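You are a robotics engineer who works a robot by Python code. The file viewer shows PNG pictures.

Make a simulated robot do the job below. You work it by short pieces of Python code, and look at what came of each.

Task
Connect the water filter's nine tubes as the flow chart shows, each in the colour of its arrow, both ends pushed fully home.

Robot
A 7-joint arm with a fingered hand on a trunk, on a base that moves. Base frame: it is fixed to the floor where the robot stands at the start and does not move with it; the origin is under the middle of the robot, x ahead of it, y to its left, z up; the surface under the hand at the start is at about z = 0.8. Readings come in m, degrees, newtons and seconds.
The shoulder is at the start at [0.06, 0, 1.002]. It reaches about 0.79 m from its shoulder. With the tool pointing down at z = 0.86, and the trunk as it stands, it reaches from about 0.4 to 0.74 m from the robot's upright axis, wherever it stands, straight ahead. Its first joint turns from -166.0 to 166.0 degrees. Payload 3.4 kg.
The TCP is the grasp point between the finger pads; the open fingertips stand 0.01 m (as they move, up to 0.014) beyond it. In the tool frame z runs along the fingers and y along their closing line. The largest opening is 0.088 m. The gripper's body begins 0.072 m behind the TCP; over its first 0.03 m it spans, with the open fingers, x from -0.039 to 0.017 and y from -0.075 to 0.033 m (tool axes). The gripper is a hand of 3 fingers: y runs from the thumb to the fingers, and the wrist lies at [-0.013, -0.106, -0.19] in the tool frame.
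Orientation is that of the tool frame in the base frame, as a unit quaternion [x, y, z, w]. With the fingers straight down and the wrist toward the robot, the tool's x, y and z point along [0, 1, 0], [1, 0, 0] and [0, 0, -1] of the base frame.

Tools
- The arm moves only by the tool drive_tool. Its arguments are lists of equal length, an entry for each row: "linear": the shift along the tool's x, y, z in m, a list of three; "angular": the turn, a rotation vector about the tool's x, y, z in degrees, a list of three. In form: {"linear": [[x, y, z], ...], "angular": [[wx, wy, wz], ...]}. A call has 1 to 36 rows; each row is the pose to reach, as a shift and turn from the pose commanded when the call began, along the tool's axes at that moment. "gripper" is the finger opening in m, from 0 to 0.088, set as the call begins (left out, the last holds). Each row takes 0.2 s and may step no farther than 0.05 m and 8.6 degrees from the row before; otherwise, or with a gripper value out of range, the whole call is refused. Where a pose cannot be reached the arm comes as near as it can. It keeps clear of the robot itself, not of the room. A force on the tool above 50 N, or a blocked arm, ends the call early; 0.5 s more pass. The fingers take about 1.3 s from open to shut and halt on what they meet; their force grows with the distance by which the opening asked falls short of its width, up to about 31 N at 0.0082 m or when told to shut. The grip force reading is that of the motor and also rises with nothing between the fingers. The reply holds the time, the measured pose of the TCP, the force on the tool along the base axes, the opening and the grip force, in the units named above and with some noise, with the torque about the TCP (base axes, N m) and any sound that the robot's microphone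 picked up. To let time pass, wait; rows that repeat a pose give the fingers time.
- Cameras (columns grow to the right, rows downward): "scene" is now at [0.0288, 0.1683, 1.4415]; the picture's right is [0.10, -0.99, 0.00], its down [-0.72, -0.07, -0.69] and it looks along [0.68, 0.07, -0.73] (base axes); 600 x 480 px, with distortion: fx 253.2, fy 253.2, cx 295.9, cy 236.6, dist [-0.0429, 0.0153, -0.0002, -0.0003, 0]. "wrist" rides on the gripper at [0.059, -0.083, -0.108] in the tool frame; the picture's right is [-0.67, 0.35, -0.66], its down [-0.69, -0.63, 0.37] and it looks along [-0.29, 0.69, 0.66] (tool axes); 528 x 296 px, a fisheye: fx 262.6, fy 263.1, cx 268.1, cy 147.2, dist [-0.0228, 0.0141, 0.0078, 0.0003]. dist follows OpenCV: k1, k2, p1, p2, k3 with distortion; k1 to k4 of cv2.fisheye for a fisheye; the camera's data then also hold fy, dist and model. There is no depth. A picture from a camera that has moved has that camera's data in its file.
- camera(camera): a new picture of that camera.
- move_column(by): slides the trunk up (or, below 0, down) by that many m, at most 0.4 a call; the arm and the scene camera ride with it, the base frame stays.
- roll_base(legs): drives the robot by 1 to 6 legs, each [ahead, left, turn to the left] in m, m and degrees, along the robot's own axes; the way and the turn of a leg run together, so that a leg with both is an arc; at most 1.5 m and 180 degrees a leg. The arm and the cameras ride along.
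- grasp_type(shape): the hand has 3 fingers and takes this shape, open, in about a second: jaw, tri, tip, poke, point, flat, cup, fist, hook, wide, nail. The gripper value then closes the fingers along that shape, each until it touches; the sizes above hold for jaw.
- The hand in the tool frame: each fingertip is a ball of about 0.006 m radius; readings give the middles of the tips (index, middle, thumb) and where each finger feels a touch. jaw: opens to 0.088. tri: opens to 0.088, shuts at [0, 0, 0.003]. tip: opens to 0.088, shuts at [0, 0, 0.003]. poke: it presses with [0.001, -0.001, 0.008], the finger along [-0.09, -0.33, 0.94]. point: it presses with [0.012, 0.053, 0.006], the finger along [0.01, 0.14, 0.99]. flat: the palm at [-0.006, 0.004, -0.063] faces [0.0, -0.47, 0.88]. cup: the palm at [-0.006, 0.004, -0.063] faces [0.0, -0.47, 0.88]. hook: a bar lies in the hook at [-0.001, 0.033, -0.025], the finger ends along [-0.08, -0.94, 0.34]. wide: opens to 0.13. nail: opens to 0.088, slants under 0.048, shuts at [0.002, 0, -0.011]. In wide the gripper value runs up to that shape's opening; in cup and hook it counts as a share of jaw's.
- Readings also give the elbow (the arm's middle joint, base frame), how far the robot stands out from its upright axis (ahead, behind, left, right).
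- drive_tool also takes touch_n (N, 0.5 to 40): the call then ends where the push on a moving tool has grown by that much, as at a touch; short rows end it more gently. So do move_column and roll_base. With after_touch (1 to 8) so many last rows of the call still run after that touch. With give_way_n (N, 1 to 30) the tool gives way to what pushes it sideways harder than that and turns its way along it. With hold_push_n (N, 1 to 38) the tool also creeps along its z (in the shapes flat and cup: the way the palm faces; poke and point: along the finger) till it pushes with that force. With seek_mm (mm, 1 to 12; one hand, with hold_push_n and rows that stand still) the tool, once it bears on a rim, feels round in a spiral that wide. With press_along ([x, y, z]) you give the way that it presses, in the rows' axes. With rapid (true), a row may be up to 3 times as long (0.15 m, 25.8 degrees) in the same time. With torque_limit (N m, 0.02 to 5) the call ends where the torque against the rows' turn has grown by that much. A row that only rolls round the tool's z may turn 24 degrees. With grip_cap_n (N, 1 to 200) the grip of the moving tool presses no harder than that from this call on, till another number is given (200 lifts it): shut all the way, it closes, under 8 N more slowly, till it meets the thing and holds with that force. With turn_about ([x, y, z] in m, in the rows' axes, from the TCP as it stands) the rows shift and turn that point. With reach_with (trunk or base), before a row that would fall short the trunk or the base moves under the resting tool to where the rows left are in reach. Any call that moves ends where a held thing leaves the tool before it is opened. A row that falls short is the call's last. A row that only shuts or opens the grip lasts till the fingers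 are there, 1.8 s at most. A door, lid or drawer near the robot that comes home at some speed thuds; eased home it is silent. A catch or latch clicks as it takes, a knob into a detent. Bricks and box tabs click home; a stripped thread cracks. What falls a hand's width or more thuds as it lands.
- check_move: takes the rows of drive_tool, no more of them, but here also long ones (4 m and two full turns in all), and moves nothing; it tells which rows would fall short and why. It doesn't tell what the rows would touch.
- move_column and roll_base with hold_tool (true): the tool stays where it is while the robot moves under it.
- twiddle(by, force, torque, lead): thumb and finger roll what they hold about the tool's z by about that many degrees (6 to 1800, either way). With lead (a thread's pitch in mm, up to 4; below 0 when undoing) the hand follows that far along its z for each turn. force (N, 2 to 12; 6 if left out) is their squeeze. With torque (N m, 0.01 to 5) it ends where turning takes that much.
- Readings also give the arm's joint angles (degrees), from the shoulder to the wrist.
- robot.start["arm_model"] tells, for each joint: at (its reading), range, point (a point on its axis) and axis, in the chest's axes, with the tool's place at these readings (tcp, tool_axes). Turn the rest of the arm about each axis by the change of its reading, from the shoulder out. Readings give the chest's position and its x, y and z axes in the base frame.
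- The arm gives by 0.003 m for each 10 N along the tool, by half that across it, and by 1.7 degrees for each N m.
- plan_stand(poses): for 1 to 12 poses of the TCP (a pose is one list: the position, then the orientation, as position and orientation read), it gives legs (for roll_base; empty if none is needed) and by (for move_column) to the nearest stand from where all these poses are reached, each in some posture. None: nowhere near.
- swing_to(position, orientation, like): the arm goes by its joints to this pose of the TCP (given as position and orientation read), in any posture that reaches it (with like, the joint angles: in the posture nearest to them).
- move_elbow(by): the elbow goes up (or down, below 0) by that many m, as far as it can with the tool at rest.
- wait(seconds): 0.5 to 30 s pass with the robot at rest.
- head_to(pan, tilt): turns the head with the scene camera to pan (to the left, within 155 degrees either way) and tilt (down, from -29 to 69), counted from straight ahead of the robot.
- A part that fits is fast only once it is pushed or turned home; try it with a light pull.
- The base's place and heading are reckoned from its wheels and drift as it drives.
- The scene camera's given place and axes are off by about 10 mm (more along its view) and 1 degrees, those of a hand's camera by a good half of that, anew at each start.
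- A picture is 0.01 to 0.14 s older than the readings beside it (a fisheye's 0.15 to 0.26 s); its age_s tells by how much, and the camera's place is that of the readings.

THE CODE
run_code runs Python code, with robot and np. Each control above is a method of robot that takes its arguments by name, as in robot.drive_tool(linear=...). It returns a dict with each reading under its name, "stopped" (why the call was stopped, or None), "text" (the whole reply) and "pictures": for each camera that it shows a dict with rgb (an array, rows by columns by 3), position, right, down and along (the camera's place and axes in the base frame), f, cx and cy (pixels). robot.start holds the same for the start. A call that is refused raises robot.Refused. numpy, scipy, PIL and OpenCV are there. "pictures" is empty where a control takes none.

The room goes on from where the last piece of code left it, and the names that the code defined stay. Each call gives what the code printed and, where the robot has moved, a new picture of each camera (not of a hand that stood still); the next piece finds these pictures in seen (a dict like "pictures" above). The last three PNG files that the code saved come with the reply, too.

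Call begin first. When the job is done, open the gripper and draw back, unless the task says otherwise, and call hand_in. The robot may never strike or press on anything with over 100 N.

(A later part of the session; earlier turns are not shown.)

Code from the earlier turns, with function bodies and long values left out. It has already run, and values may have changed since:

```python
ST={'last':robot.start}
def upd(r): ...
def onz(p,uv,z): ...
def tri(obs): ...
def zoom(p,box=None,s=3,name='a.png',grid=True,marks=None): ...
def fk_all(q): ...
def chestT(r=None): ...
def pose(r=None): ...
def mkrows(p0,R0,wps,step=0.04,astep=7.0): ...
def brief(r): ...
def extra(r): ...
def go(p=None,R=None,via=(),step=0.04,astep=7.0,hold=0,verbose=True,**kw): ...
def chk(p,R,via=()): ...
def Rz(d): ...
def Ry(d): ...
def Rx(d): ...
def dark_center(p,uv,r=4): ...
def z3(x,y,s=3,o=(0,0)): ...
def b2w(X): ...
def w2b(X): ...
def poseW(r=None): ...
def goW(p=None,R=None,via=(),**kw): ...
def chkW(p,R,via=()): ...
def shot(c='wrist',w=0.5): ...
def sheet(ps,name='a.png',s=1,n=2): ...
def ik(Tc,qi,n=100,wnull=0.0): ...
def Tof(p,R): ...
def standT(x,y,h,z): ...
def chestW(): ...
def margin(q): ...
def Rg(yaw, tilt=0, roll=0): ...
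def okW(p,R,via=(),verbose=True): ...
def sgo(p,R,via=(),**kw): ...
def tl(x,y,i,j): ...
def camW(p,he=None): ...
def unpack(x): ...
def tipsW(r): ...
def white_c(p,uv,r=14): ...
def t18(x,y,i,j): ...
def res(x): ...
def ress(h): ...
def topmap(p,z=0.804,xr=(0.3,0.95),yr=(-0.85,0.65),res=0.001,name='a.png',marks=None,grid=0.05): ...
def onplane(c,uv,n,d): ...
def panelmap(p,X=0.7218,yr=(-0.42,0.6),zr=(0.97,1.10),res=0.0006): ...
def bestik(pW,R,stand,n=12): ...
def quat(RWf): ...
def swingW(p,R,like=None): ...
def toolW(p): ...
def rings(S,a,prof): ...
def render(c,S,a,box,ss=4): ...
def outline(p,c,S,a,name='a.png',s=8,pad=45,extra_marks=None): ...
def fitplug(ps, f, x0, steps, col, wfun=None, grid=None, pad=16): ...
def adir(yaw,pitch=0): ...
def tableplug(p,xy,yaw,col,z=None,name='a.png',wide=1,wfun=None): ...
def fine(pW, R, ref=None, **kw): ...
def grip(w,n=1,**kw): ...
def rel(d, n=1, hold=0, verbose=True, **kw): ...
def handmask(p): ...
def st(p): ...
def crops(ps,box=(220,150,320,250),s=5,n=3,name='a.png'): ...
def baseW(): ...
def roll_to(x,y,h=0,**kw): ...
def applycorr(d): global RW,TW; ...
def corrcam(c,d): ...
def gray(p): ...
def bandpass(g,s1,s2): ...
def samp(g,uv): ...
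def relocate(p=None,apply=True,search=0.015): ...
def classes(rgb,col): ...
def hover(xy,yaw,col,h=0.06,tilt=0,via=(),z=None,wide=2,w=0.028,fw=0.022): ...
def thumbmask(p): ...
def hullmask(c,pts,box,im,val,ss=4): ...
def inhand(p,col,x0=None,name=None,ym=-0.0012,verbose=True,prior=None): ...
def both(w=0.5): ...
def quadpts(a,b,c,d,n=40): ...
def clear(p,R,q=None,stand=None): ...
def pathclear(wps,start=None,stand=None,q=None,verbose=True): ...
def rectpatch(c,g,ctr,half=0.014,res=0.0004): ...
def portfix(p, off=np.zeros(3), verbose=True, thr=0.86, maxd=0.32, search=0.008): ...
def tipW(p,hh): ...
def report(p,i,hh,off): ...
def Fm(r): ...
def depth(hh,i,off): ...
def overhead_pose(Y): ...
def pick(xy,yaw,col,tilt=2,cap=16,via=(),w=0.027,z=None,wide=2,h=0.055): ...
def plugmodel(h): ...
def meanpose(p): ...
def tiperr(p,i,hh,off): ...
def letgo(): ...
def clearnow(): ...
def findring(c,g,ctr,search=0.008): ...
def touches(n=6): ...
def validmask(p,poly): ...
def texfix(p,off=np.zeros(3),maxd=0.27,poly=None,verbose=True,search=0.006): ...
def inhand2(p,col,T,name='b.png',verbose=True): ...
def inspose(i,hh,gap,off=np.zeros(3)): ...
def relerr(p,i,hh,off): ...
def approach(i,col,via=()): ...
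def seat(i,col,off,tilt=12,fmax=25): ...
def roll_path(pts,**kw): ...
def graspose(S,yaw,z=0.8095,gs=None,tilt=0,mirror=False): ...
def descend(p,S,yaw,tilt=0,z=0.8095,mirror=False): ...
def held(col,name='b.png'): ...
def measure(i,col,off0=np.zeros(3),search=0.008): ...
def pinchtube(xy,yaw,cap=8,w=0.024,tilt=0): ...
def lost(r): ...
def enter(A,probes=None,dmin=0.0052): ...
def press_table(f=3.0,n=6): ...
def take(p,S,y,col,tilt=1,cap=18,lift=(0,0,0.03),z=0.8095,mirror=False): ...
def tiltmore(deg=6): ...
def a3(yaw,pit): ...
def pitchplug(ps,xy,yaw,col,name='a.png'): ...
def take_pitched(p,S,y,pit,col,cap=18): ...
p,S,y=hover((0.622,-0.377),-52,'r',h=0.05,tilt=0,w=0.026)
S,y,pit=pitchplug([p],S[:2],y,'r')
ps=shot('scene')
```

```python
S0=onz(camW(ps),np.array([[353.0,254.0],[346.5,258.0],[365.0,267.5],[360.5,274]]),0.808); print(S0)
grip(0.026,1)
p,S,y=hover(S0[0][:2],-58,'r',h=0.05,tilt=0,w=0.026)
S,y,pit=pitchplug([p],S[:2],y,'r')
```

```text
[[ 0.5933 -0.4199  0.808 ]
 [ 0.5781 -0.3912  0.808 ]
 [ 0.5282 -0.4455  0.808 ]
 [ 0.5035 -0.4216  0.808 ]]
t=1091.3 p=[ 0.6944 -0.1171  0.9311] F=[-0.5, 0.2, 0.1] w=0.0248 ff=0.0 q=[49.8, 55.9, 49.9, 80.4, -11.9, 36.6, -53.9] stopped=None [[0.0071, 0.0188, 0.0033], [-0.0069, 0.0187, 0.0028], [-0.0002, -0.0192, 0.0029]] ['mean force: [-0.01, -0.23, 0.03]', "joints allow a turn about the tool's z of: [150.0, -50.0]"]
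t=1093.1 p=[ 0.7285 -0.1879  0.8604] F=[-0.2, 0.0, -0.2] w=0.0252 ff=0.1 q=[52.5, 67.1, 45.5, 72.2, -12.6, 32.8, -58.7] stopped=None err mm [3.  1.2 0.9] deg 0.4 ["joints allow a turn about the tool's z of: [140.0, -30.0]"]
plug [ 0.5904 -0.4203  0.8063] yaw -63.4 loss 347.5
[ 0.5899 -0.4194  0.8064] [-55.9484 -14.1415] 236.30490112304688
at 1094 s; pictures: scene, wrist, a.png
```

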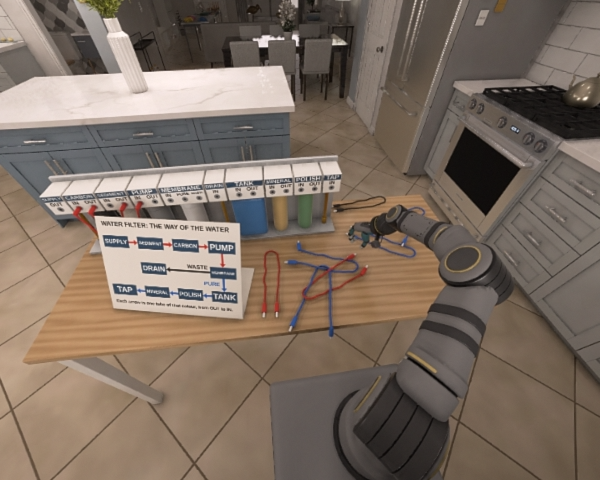

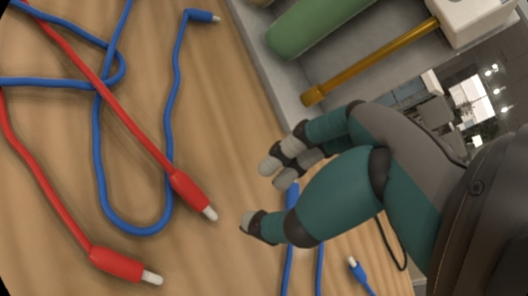

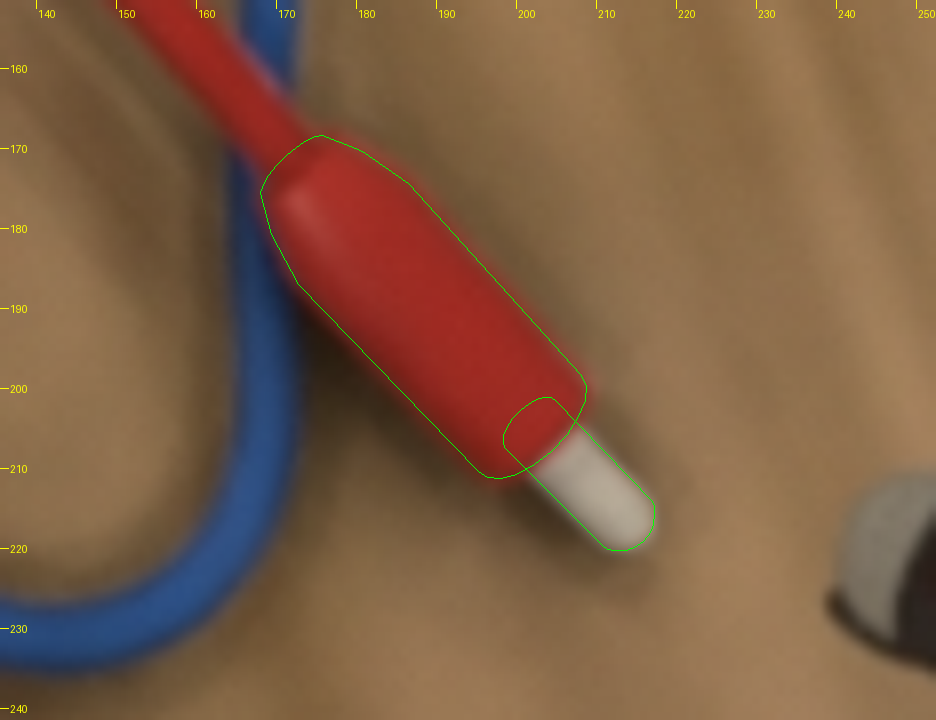

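```python
grip(0.021,1)
def yawabout(dy,dz=0,rear=0.021,step=5):
    p0,R0=poseW(); c=p0+R0@np.array([rear,0,0.003]); n=int(np.ceil(abs(dy)/step)); via=[]
    for k in range(1,n+1):
        Rk=Rz(dy*k/n); via.append((c+Rk@(p0-c)+[0,0,dz*k/n],Rk@R0))
    return sgo(*via[-1],via=via[:-1],hold=1,verbose=False)
hh=take(p,S+adir(-57+90)*0.0015,-57,'r',tilt=0,cap=18,lift=(0,0,0.012))
print(ST['last']['width'],ST['last']['fingertips'])
r=yawabout(-75)
hh=held('r',name='a.png')
```

```text
t=1094.6 p=[ 0.7284 -0.1876  0.8606] F=[0.3, -0.5, 0.1] w=0.0205 ff=0.1 q=[52.5, 67.1, 45.5, 72.3, -12.6, 32.8, -58.7] stopped=None [[0.007, 0.0159, 0.0035], [-0.0068, 0.0155, 0.0041], [-0.0006, -0.0169, 0.0031]] ['mean force: [0.18, 0.17, 0.07]', "joints allow a turn about the tool's z of: [140.0, -30.0]"]
{'chart': (0.345, 'camera'), 'filter': (0.103, 'finger'), 'table': (0.015, 'thumb')}
  lateral err [1.9 0.1] h 0.0131
t=1098.1 W=[ 0.5828 -0.4101  0.8098] F=[ 0.3 -0.6  3.5] w=0.0202 ff=0.1 ["stopped in row 6: the force on the tool changed by as much as was asked; the commanded pose now lies on the row's line, as far along as the tool got"]
  on table z 0.8098 Fz 2.9 [None, [-0.0112, 0.0155, 0.0102], [0.003, -0.0198, 0.01]]
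  t=1106.6 w=0.0050 ff=18.0 ti
  in hand: shoulder -12.6 z 0.7 pitch 17.0 kink -13 | touch y -2.0 z 1.8 yaw -0.9 pitch 14.8 tip [-27.8  -1.5   7.5] loss 7
0.005 [[0.0073, 0.0077, 0.003], [-0.0091, 0.0087, 0.0027], [0.0001, -0.0119, 0.0031]]
numpy/_core/fromnumeric.py:3860: RuntimeWarning: Mean of empty slice.
  return _methods._mean(a, axis=axis, dtype=dtype,
numpy/_core/_methods.py:144: RuntimeWarning: invalid value encountered in scalar divide
  ret = ret.dtype.type(ret / rcount)
numpy/_core/_methods.py:222: RuntimeWarning: Degrees of freedom <= 0 for slice
  ret = _var(a, axis=axis, dtype=dtype, out=out, ddof=ddof,
numpy/_core/_methods.py:180: RuntimeWarning: invalid value encountered in divide
  arrmean = um.true_divide(arrmean, div, out=arrmean,
numpy/_core/_methods.py:214: RuntimeWarning: invalid value encountered in scalar divide
  ret = ret.dtype.type(ret / rcount)
  t=1114.2 w=0.0002 ff=8.0 tip
Traceback (most recent call last):
  File "code142", line 10, in <module>
    hh=held('r',name='a.png')
  File "code83", line 9, in held
    T,_=touches(2); q=shot(); print(' ',st(q)[:28]); return inhand2(q,col,T,name=name)
                                                            ~~~~~~~^^^^^^^^^^^^^^^^^^^
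  File "code74", line 3, in inhand2
    slope=np.clip((T[0,1]-T[1,1])/(T[0,0]-T[1,0]),-0.15,0.15)*0.8
                   ~^^^^^
IndexError: invalid index to scalar variable.
at 1115 s; pictures: scene, wrist, b.png
```

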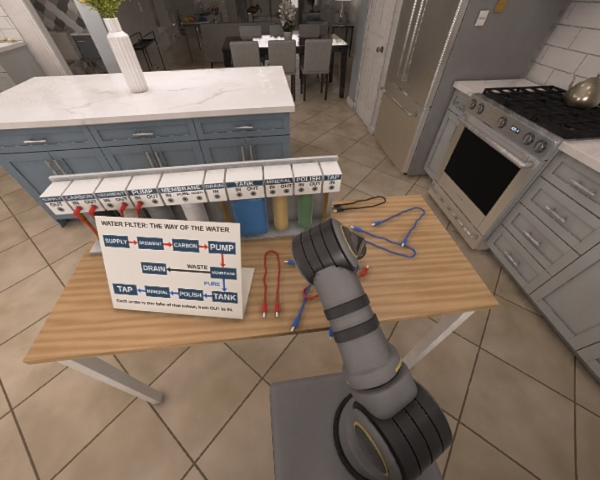

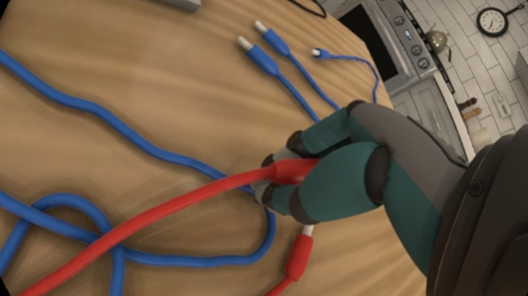

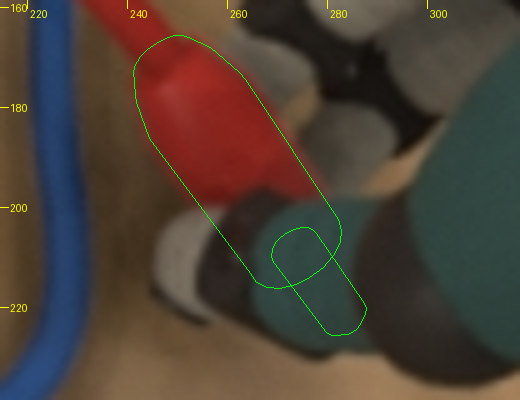

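```python
def held(col,name='b.png'):
    import warnings
    with warnings.catch_warnings():
        warnings.simplefilter('ignore'); T,_=touches(2)
    q=shot(); print(' ',st(q)[:28])
    if np.ndim(T)!=2 or np.isnan(T).any(): print('  NOT HELD by three fingers'); zoom(q,(200,130,340,260),s=5,name=name); return None
    return inhand2(q,col,T,name=name)
p0,R0=poseW()
r=sgo(np.array([0.60,-0.385,0.815]),Rg(-85,0),step=0.01,astep=5,verbose=False)
grip(0.03,2,grip_cap_n=18)
rel([0,0,0.07],3)
pa=shot(); topmap(pa,z=0.806,xr=(0.40,0.70),yr=(-0.55,-0.20),res=0.0005,name='a.png')
```

```text
t=1122.6 p=[ 0.714  -0.1481  0.8149] F=[-0.1, -0.4, -0.5] w=0.0279 ff=0.0 q=[31.6, 57.1, 20.3, 87.0, 3.1, 4.4, -32.7] stopped=None [[0.0084, 0.0209, 0.0042], [-0.007, 0.0209, 0.0033], [0.0003, -0.0209, 0.0023]] ['mean force: [-0.07, -0.26, 0.06]', "joints allow a turn about the tool's z of: [110.0, -70.0]"]
t=1124.1 W=[ 0.6009 -0.3862  0.8859] F=[ 0.2 -0.2 -1.2] w=0.0279 ff=0.0 []
at 1125 s; pictures: scene, wrist, a.png
```

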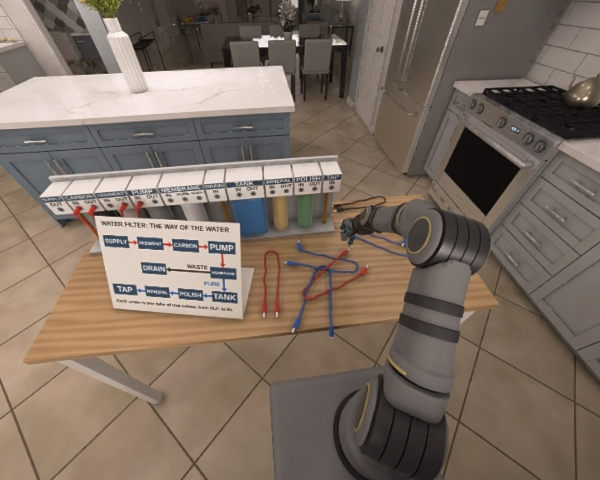

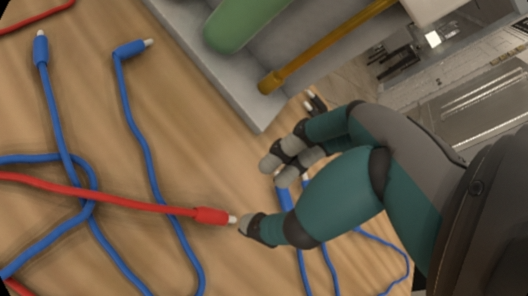

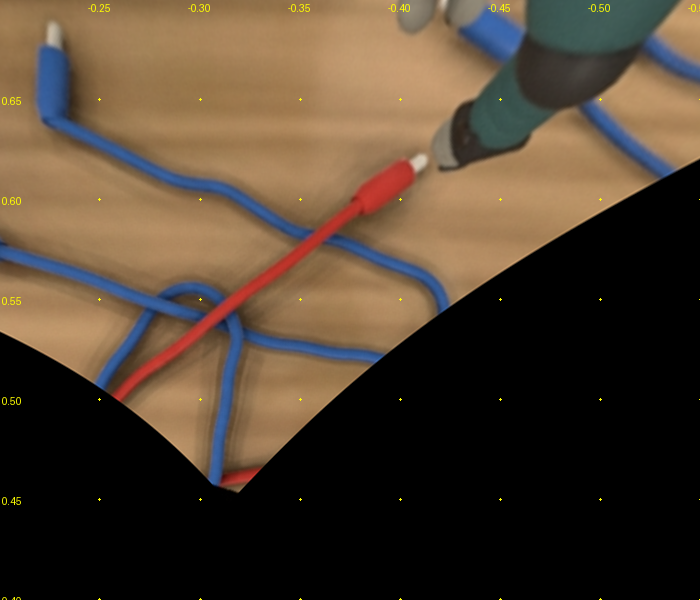

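```python
p,S,y=hover((0.528,-0.445),-42,'r',h=0.05,tilt=1,w=0.023)
S2,y2,pit=pitchplug([p],S[:2],y,'r',name='b.png')
```

```text
t=1128.2 p=[ 0.6756 -0.2313  0.8582] F=[0.1, 0.2, -0.3] w=0.0239 ff=0.1 q=[63.3, 65.1, 48.1, 80.1, -8.4, 41.2, -81.1] stopped=None err mm [ 1.4  1.4 -1.3] deg 0.2 ["joints allow a turn about the tool's z of: [200.0, -50.0]"]
plug [ 0.5274 -0.4472  0.8063] yaw -40.1 loss 314.7
[ 0.5272 -0.447   0.8063] [-38.6367  -3.6864] 210.32168579101562
at 1129 s; pictures: scene, wrist, a.png, b.png
```

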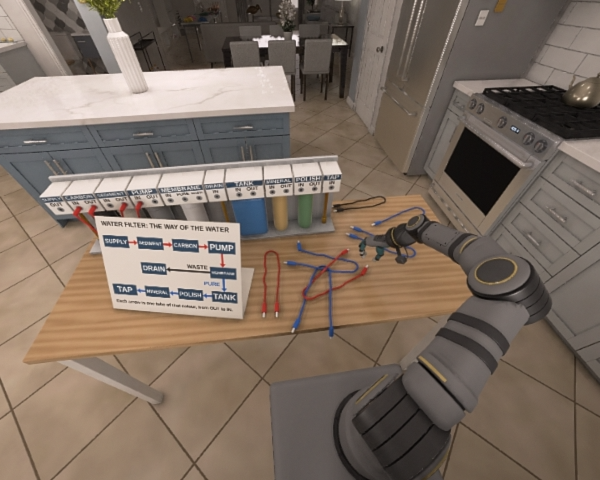

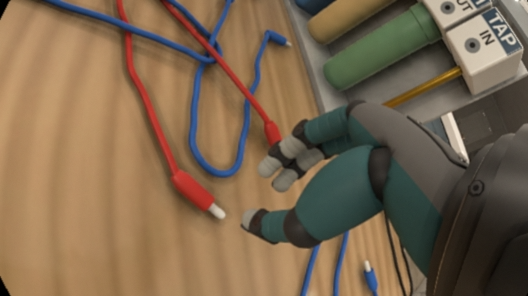

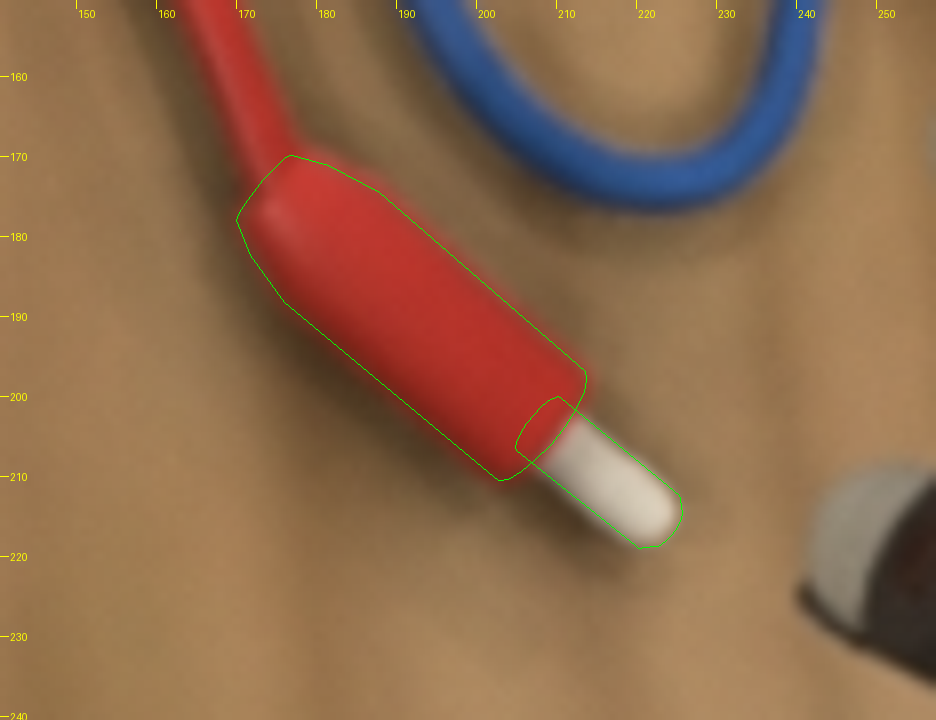

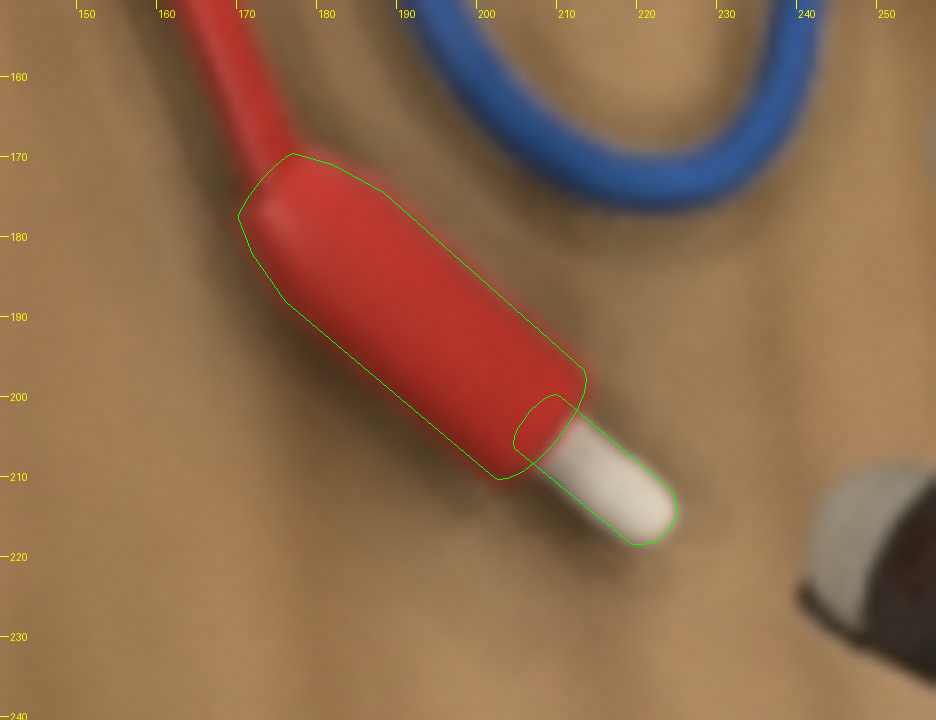

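```python
grip(0.020,1)
hh=take(p,S+adir(y-90)*0.001,y,'r',tilt=1,cap=18,lift=(0,0,0.02))
print(ST['last']['width'],ST['last']['fingertips'])
if hh is not None and ST['last']['width']>0.0075:
    r=sgo(np.array([0.52,-0.41,0.90]),Rg(y,1),step=0.015,hold=1,verbose=False)
    hh=held('r',name='a.png')
```

```text
t=1129.8 p=[ 0.6757 -0.2312  0.858 ] F=[0.0, -0.1, 0.1] w=0.0197 ff=0.0 q=[63.3, 65.1, 48.0, 80.1, -8.4, 41.2, -81.1] stopped=None [[0.0065, 0.0162, 0.0029], [-0.0073, 0.0159, 0.0035], [0.0005, -0.0156, 0.0024]] ['mean force: [-0.2, -0.21, 0.18]', "joints allow a turn about the tool's z of: [200.0, -50.0]"]
{'chart': (0.377, 'finger'), 'filter': (0.175, 'finger'), 'table': (0.015, 'thumb')}
  lateral err [0.1 0.4] h 0.0131
t=1133.4 W=[ 0.5167 -0.4399  0.8102] F=[0.6 0.2 1.4] w=0.0203 ff=0.1 ['touch: [[0.0116, 0.0164, 0.0098], -, [0.0039, -0.0198, 0.0097]]', "stopped in row 6: the force on the tool changed by as much as was asked; the commanded pose now lies on the row's line, as far along as the tool got"]
  on table z 0.8110 Fz 3.8 [[0.0104, 0.0159, 0.0102], None, None]
  t=1141.2 w=0.0075 ff=17.8 ti
  in hand: shoulder -12.3 z 4.0 pitch 3.1 kink 32 | touch y -1.3 z 2.9 yaw -0.6 pitch -1.1 tip [-28.3  -1.    4.3] loss 11
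0.0075 [[0.0086, 0.0092, 0.0042], [-0.0068, 0.009, 0.0033], [0.0016, -0.0122, 0.0021]]
at 1141 s; pictures: scene, wrist, b.png
```

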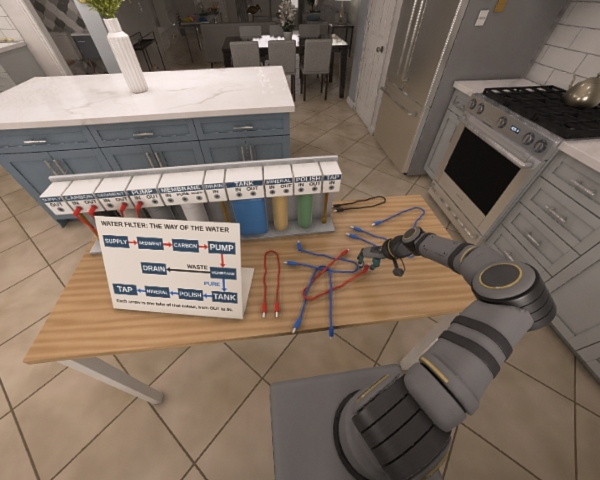

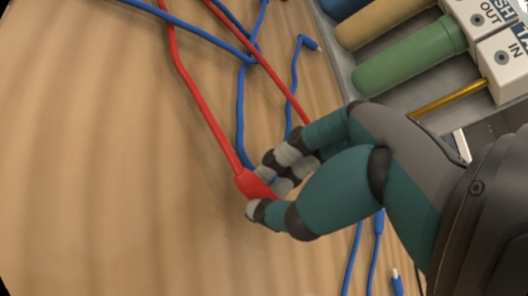

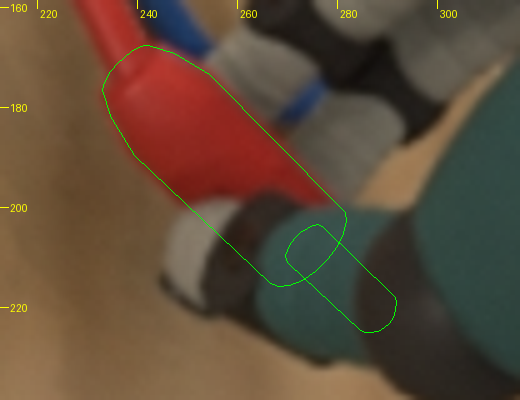

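```python
r=sgo(np.array([0.53,-0.41,0.92]),Rg(-45,1),step=0.012,hold=1,verbose=False)
hh=held('r',name='b.png'); p1=shot('scene')
if hh is not None and abs(hh['x'][2])<7:
    r=sgo(np.array([0.54,-0.38,1.02]),Rg(-50,1),step=0.012,hold=1,verbose=False)
    hh=held('r',name='b.png')
p2=shot('scene')
crops([p1,p2],box=(250,180,400,360),s=5,name='a.png',n=2)
```

```text
t=1145.2 w=0.0075 ff=18.0 ti
  in hand: shoulder -10.9 z 4.6 pitch 1.2 kink -48 | touch y -0.9 z 2.7 yaw 0.8 pitch 1.9 tip [-26.9  -1.3   4. ] loss 25
  t=1149.8 w=0.0076 ff=17.8 ti
  in hand: shoulder -13.0 z 3.4 pitch -0.6 kink -79 | touch y -1.8 z 2.9 yaw 1.3 pitch -2.8 tip [-29.   -2.5   2.6] loss 7
at 1150 s; pictures: scene, wrist, b.png, a.png
```

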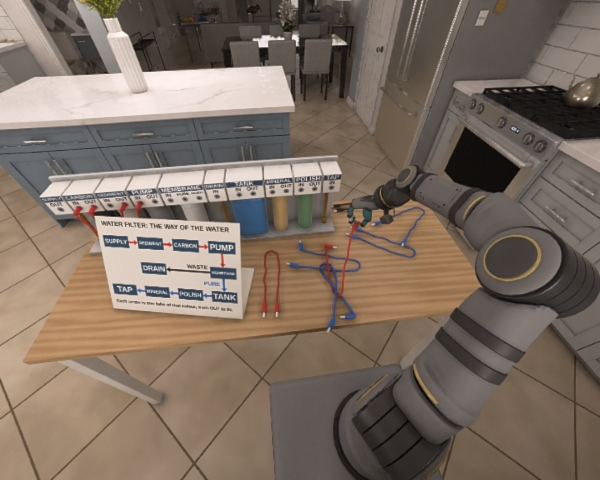

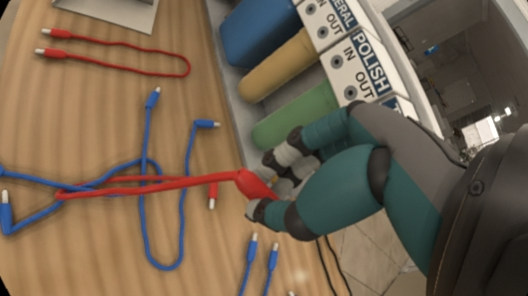

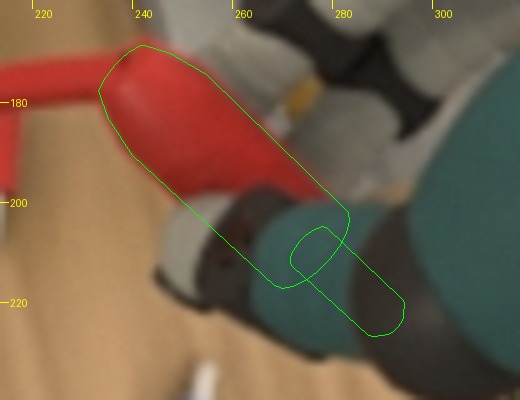

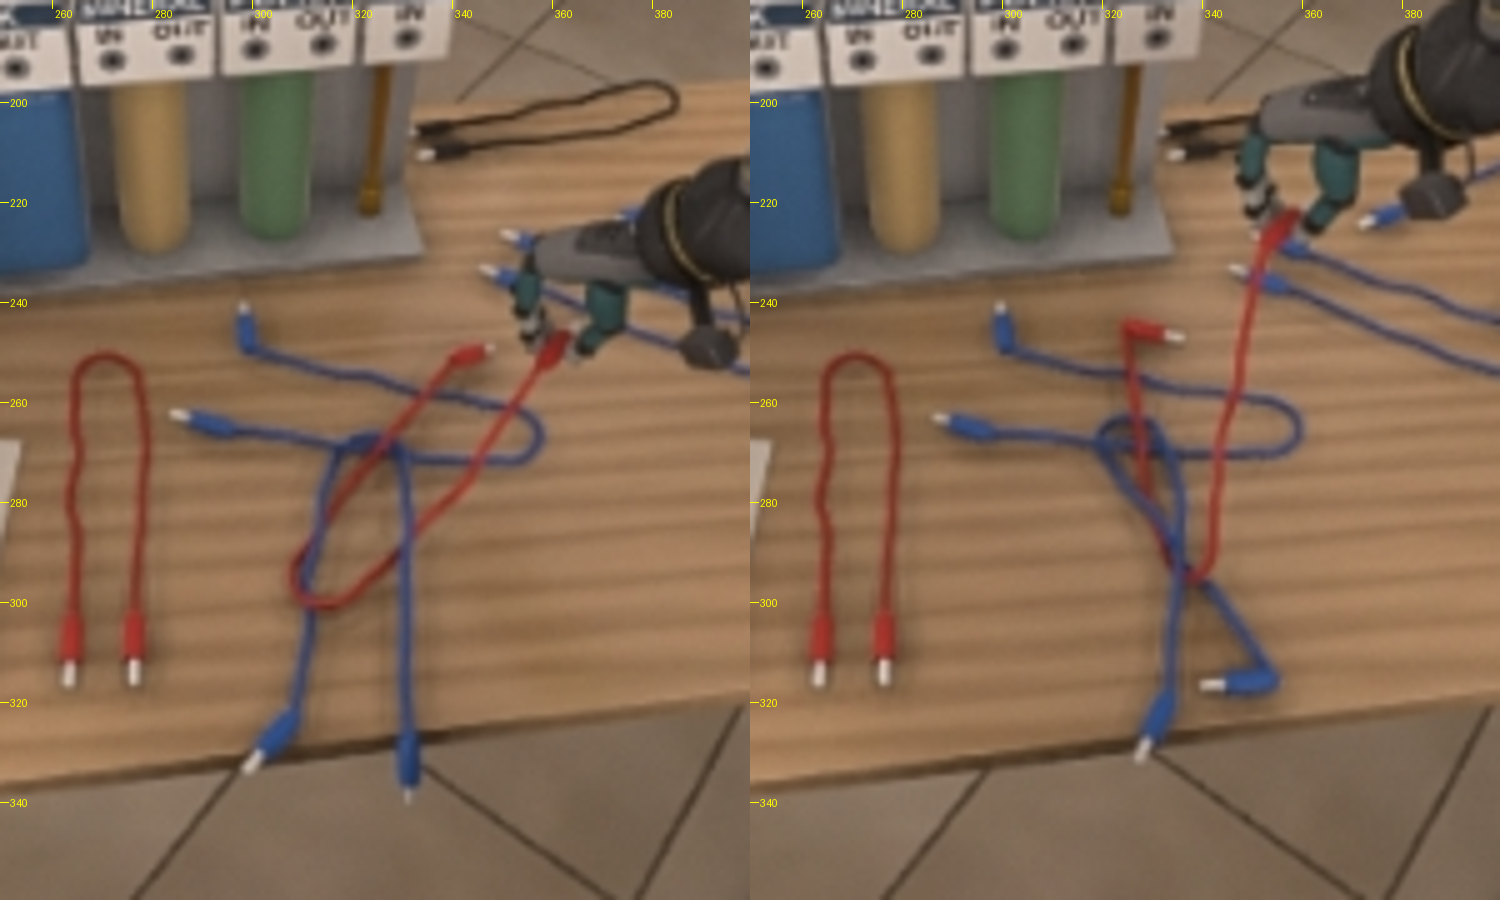

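```python
r=sgo(np.array([0.56,-0.37,1.10]),Rg(-50,1),step=0.01,hold=1,verbose=False); p1=shot('scene')
r=sgo(np.array([0.57,-0.36,1.17]),Rg(-50,1),step=0.01,hold=1,verbose=False); p2=shot('scene'); print(Fm(p2['r']))
hh=held('r',name='b.png')
crops([p1,p2],box=(260,150,400,350),s=5,name='a.png',n=2)
```

```text
[ 0.5417  0.0255 -0.87  ]
  t=1158.8 w=0.0061 ff=17.8 ti
  in hand: shoulder -13.6 z 4.4 pitch -3.5 kink -90 | touch y -1.5 z 2.9 yaw -3.2 pitch -8.5 tip [-29.5   0.2   1.6] loss 14
at 1159 s; pictures: scene, wrist, b.png, a.png
```

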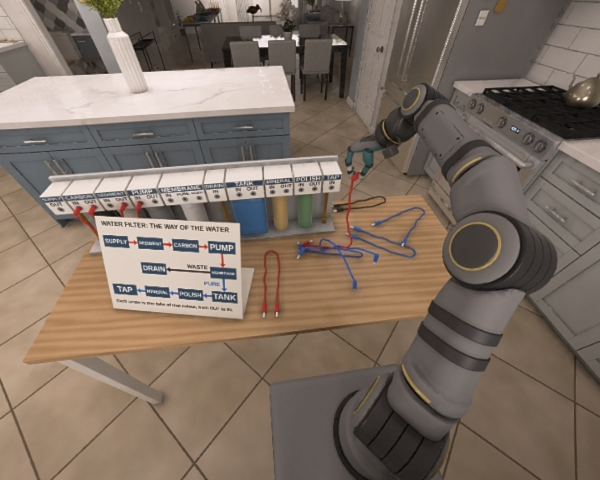

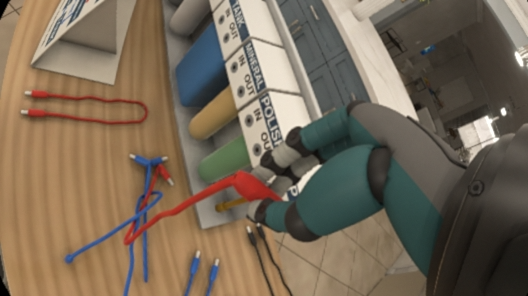

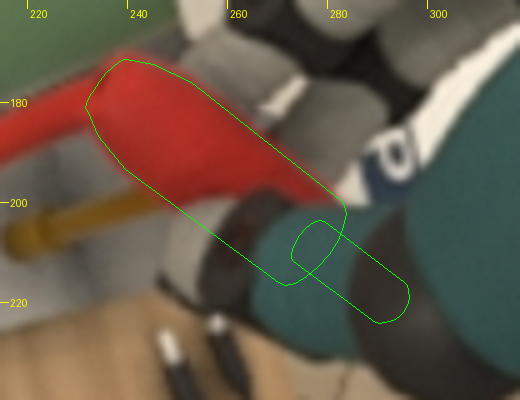

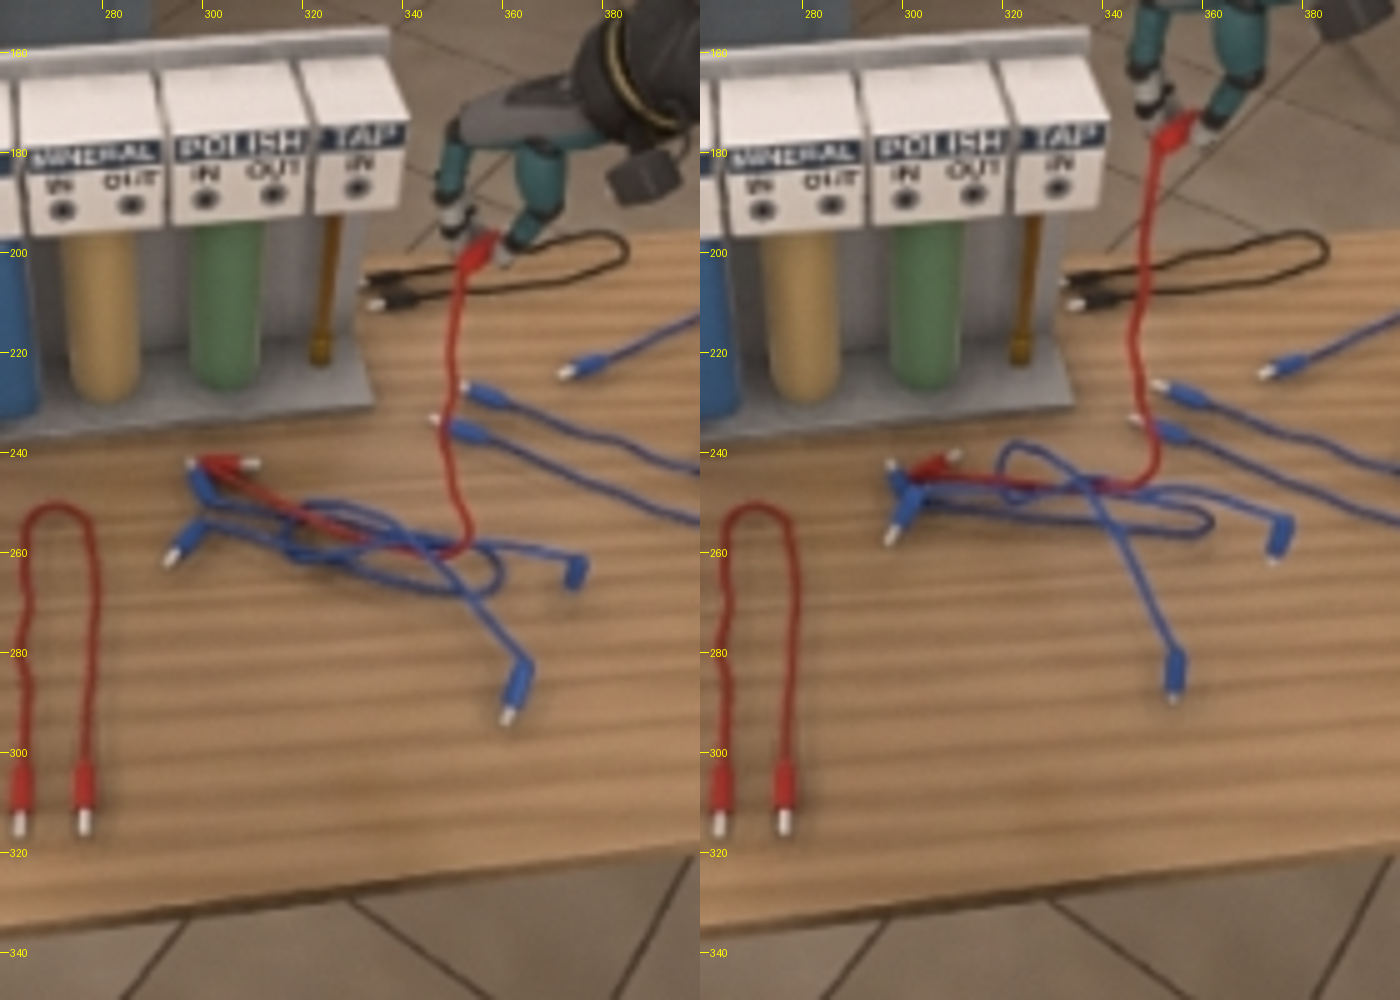

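```python
r=sgo(np.array([0.57,-0.33,1.25]),Rg(-50,10),step=0.015,astep=3,hold=1,verbose=False); p1=shot('scene'); print(r['width'])
r=sgo(np.array([0.55,-0.30,1.32]),Rg(-50,15),step=0.015,astep=3,hold=1,verbose=False); p2=shot('scene'); print(Fm(p2['r']))
hh=held('r',name='b.png')
crops([p1,p2],box=(260,90,400,330),s=4,name='a.png',n=2)
```

```text
0.0073
[ 0.1333  0.0151 -0.44  ]
  t=1168.3 w=0.0074 ff=18.3 ti
  in hand: shoulder -13.3 z 3.9 pitch -3.1 kink -74 | touch y -1.4 z 2.5 yaw 0.3 pitch -1.3 tip [-29.3  -1.6   1.8] loss 16
at 1168 s; pictures: scene, wrist, b.png, a.png
```

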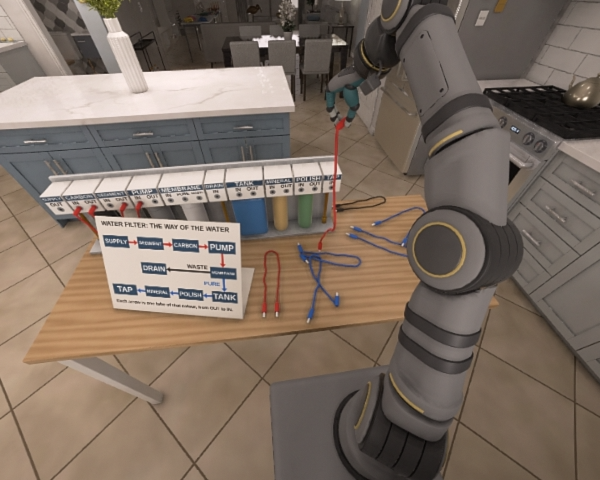

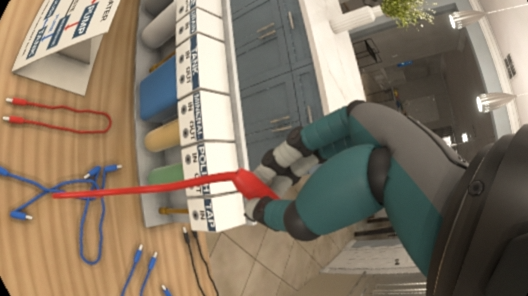

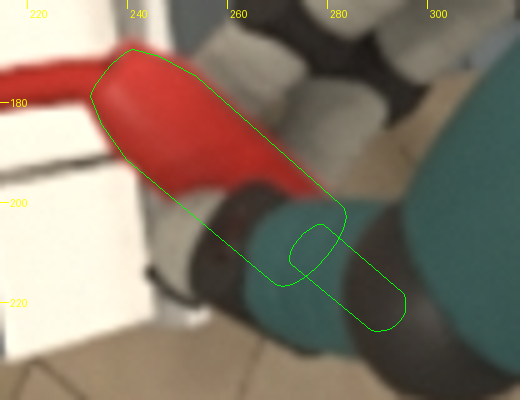

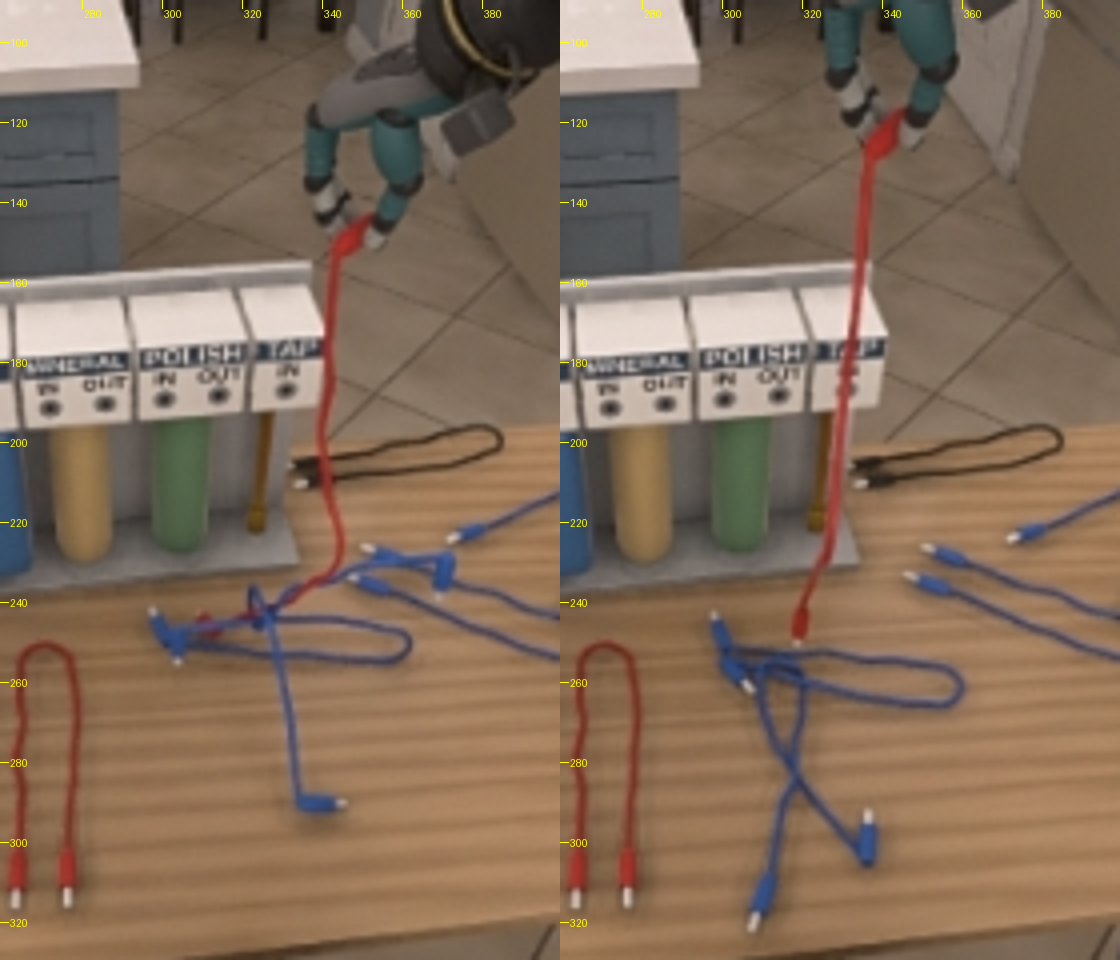

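```python
wp=[(np.array([0.45,-0.20,1.39]),Rg(-35,15)),(np.array([0.385,-0.12,1.40]),Rg(-30,15))]
pathclear(wp)
r=sgo(*wp[-1],via=wp[:-1],step=0.015,astep=3,hold=2)
ps=shot('scene'); pw=shot()
zoom(ps,(150,60,400,400),s=3,name='a.png')
```

```text
clear {'chart': (np.float64(0.334), 'tip', [0.52, -0.27, 1.34]), 'filter': (np.float64(0.297), 'tip', [0.54, -0.29, 1.33]), 'table': (np.float64(0.534), 'thumb', [0.54, -0.29, 1.33])} ik err 0.000 margin 23 [ 41.  -0.  62.  51.  13.  91. -39.]
t=1173.3 p=[0.4181 0.0279 1.399 ] F=[0.3, -0.2, -0.3] w=0.0067 ff=17.8 q=[37.9, -0.1, 59.0, 51.5, 11.8, 90.7, -39.3] stopped=None err mm [-0.9  0.7 -1. ] deg 0.7 ['mean force: [-0.08, -0.11, -0.3]', 'touch: [[0.0094, 0.0049, 0.0032], [-0.0089, 0.006, 0.0025], [0.0011, -0.0079, 0.0018]]', "joints allow a turn about the tool's z of: [110.0, -20.0]"]
at 1176 s; pictures: scene, wrist, a.png
```

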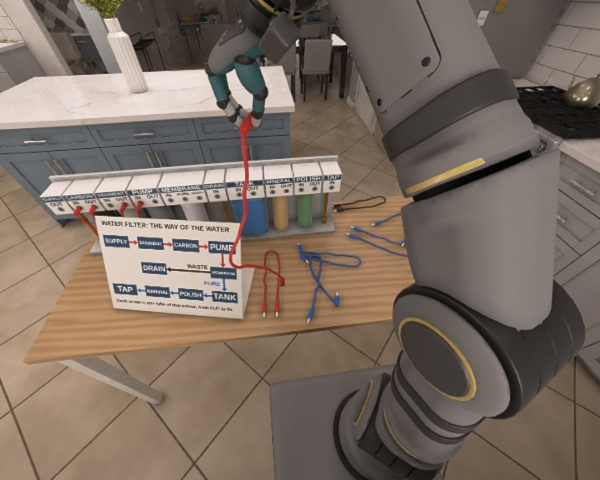

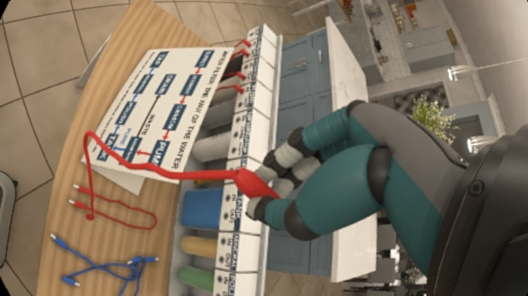

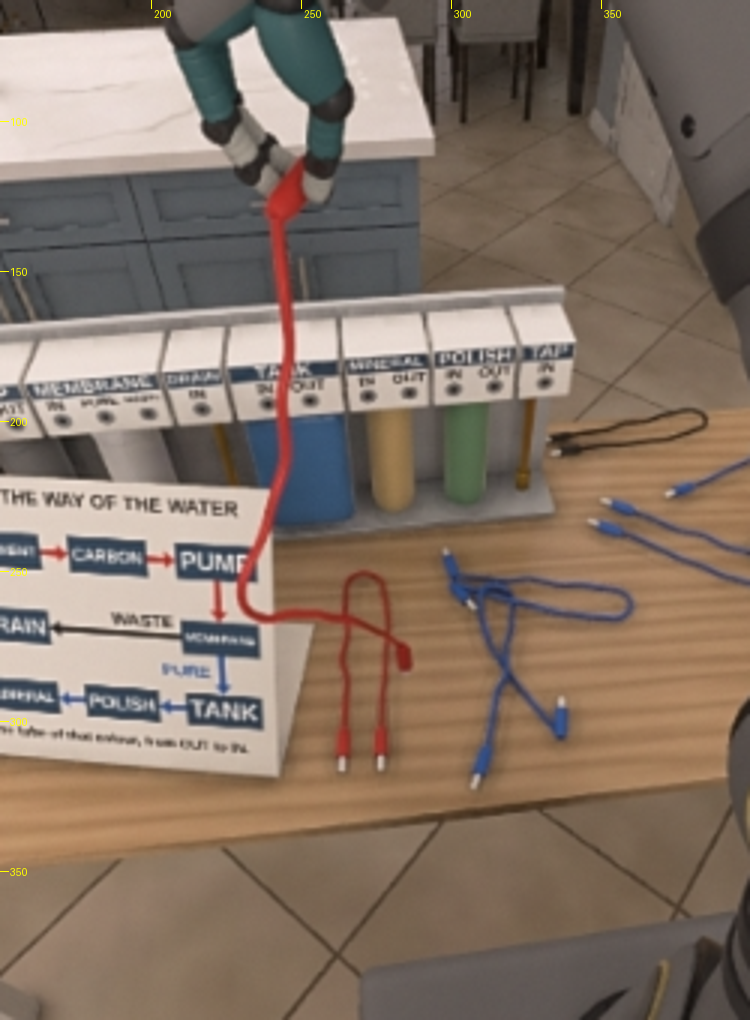

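```python
print(tri([(camW(ps),(284,279)),(camW(pw),(92,216))]))
roll_to(0.01,0.0,0); roll_to(0.03,0.275,0)
r=upd(robot.head_to(pan=10,tilt=45))
ps=relocate(); print(poseW()[0])
hh=held('r')
```

```text
(array([ 0.4119, -0.1489,  0.9672]), [array([-1.5826, -0.0114]), array([-0.5857,  2.0443])])
base [ 0.0138 -0.0029  0.0618] stopped None ['touch: [[0.0059, 0.0073, 0.0031], [-0.0075, 0.0073, 0.0027], [0.0012, -0.0071, 0.0022]]'] w 0.0073
base [0.0297 0.2727 0.4407] stopped None ['touch: [[0.0061, 0.0071, 0.0043], [-0.0085, 0.0068, 0.0036], [0.0, -0.0073, 0.0017]]'] w 0.0073
relocate [-0.0012 -0.0024 -0.2554] scores [ 0.   -0.45  0.11  0.94  0.98  0.96  0.94  0.96  0.92  0.92  0.7   0.98]
base [0.0296 0.2698 0.1907]
[0.414  0.4339 1.3995]
  t=1186.2 w=0.0060 ff=18.3 ti
  in hand: shoulder -13.9 z 5.3 pitch 0.8 kink -83 | touch y -0.2 z 2.7 yaw -6.9 pitch -3.1 tip [-29.7   3.3   3.8] loss 9
at 1186 s; pictures: scene, wrist, b.png
```

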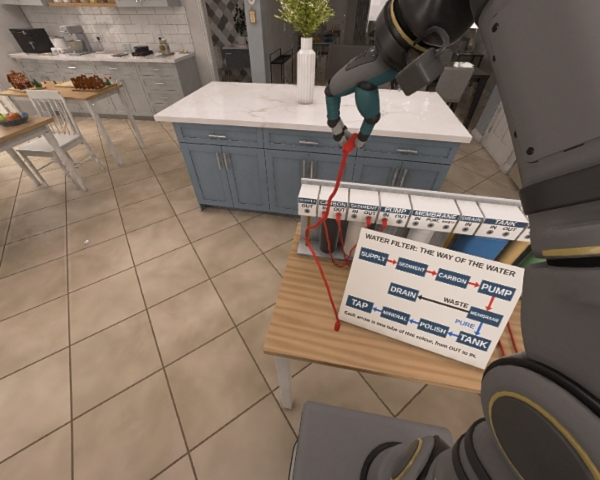

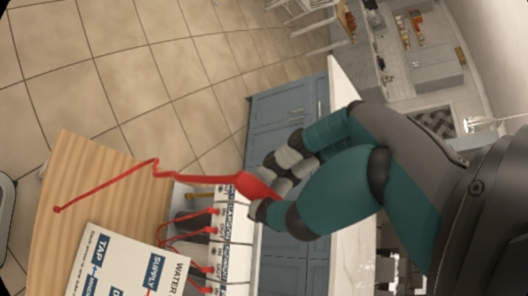

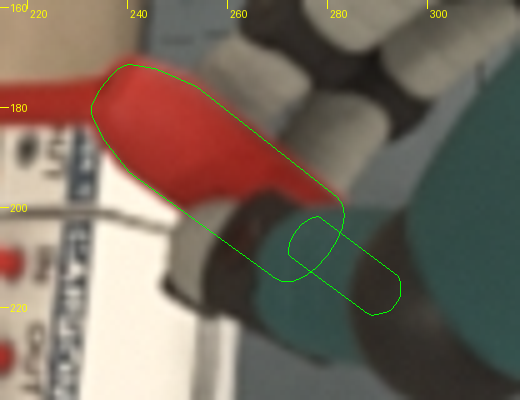

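```python
wp=[(np.array([0.45,0.52,1.33]),Rg(-25,10)),(np.array([0.45,0.53,1.26]),Rg(-20,5))]
pathclear(wp)
r=sgo(*wp[-1],via=wp[:-1],step=0.015,astep=3,hold=1,verbose=False); p0=shot('scene')
r=sgo(np.array([0.47,0.53,1.20]),Rg(-15,2),step=0.012,astep=3,hold=1,verbose=False); p1=shot('scene')
r=sgo(np.array([0.545,0.53,1.15]),Rg(-6,0),step=0.012,astep=3,hold=1); p2=shot('scene')
crops([p0,p1,p2],box=(240,150,380,370),s=3,name='a.png',n=3)
```

```text
clear {'chart': (np.float64(0.294), 'tip', [0.45, 0.53, 1.26]), 'filter': (np.float64(0.31), 'tip', [0.45, 0.53, 1.26]), 'table': (np.float64(0.465), 'thumb', [0.45, 0.53, 1.26])} ik err 0.000 margin 27 [ 31.  12.  69.  74.   6.  68. -38.]
t=1198.7 p=[0.3436 0.6954 1.151 ] F=[-0.2, -0.5, -0.5] w=0.0069 ff=17.9 q=[10.2, 42.1, 55.9, 57.3, -5.3, 71.4, -53.0] stopped=None err mm [ 0.3 -1.3  1. ] deg 0.6 ['touch: [[0.0061, 0.0061, 0.0036], [-0.0065, 0.0056, 0.0031], [0.0003, -0.0081, 0.0022]]', "joints allow a turn about the tool's z of: [140.0, -20.0]"]
at 1201 s; pictures: scene, wrist, a.png
```

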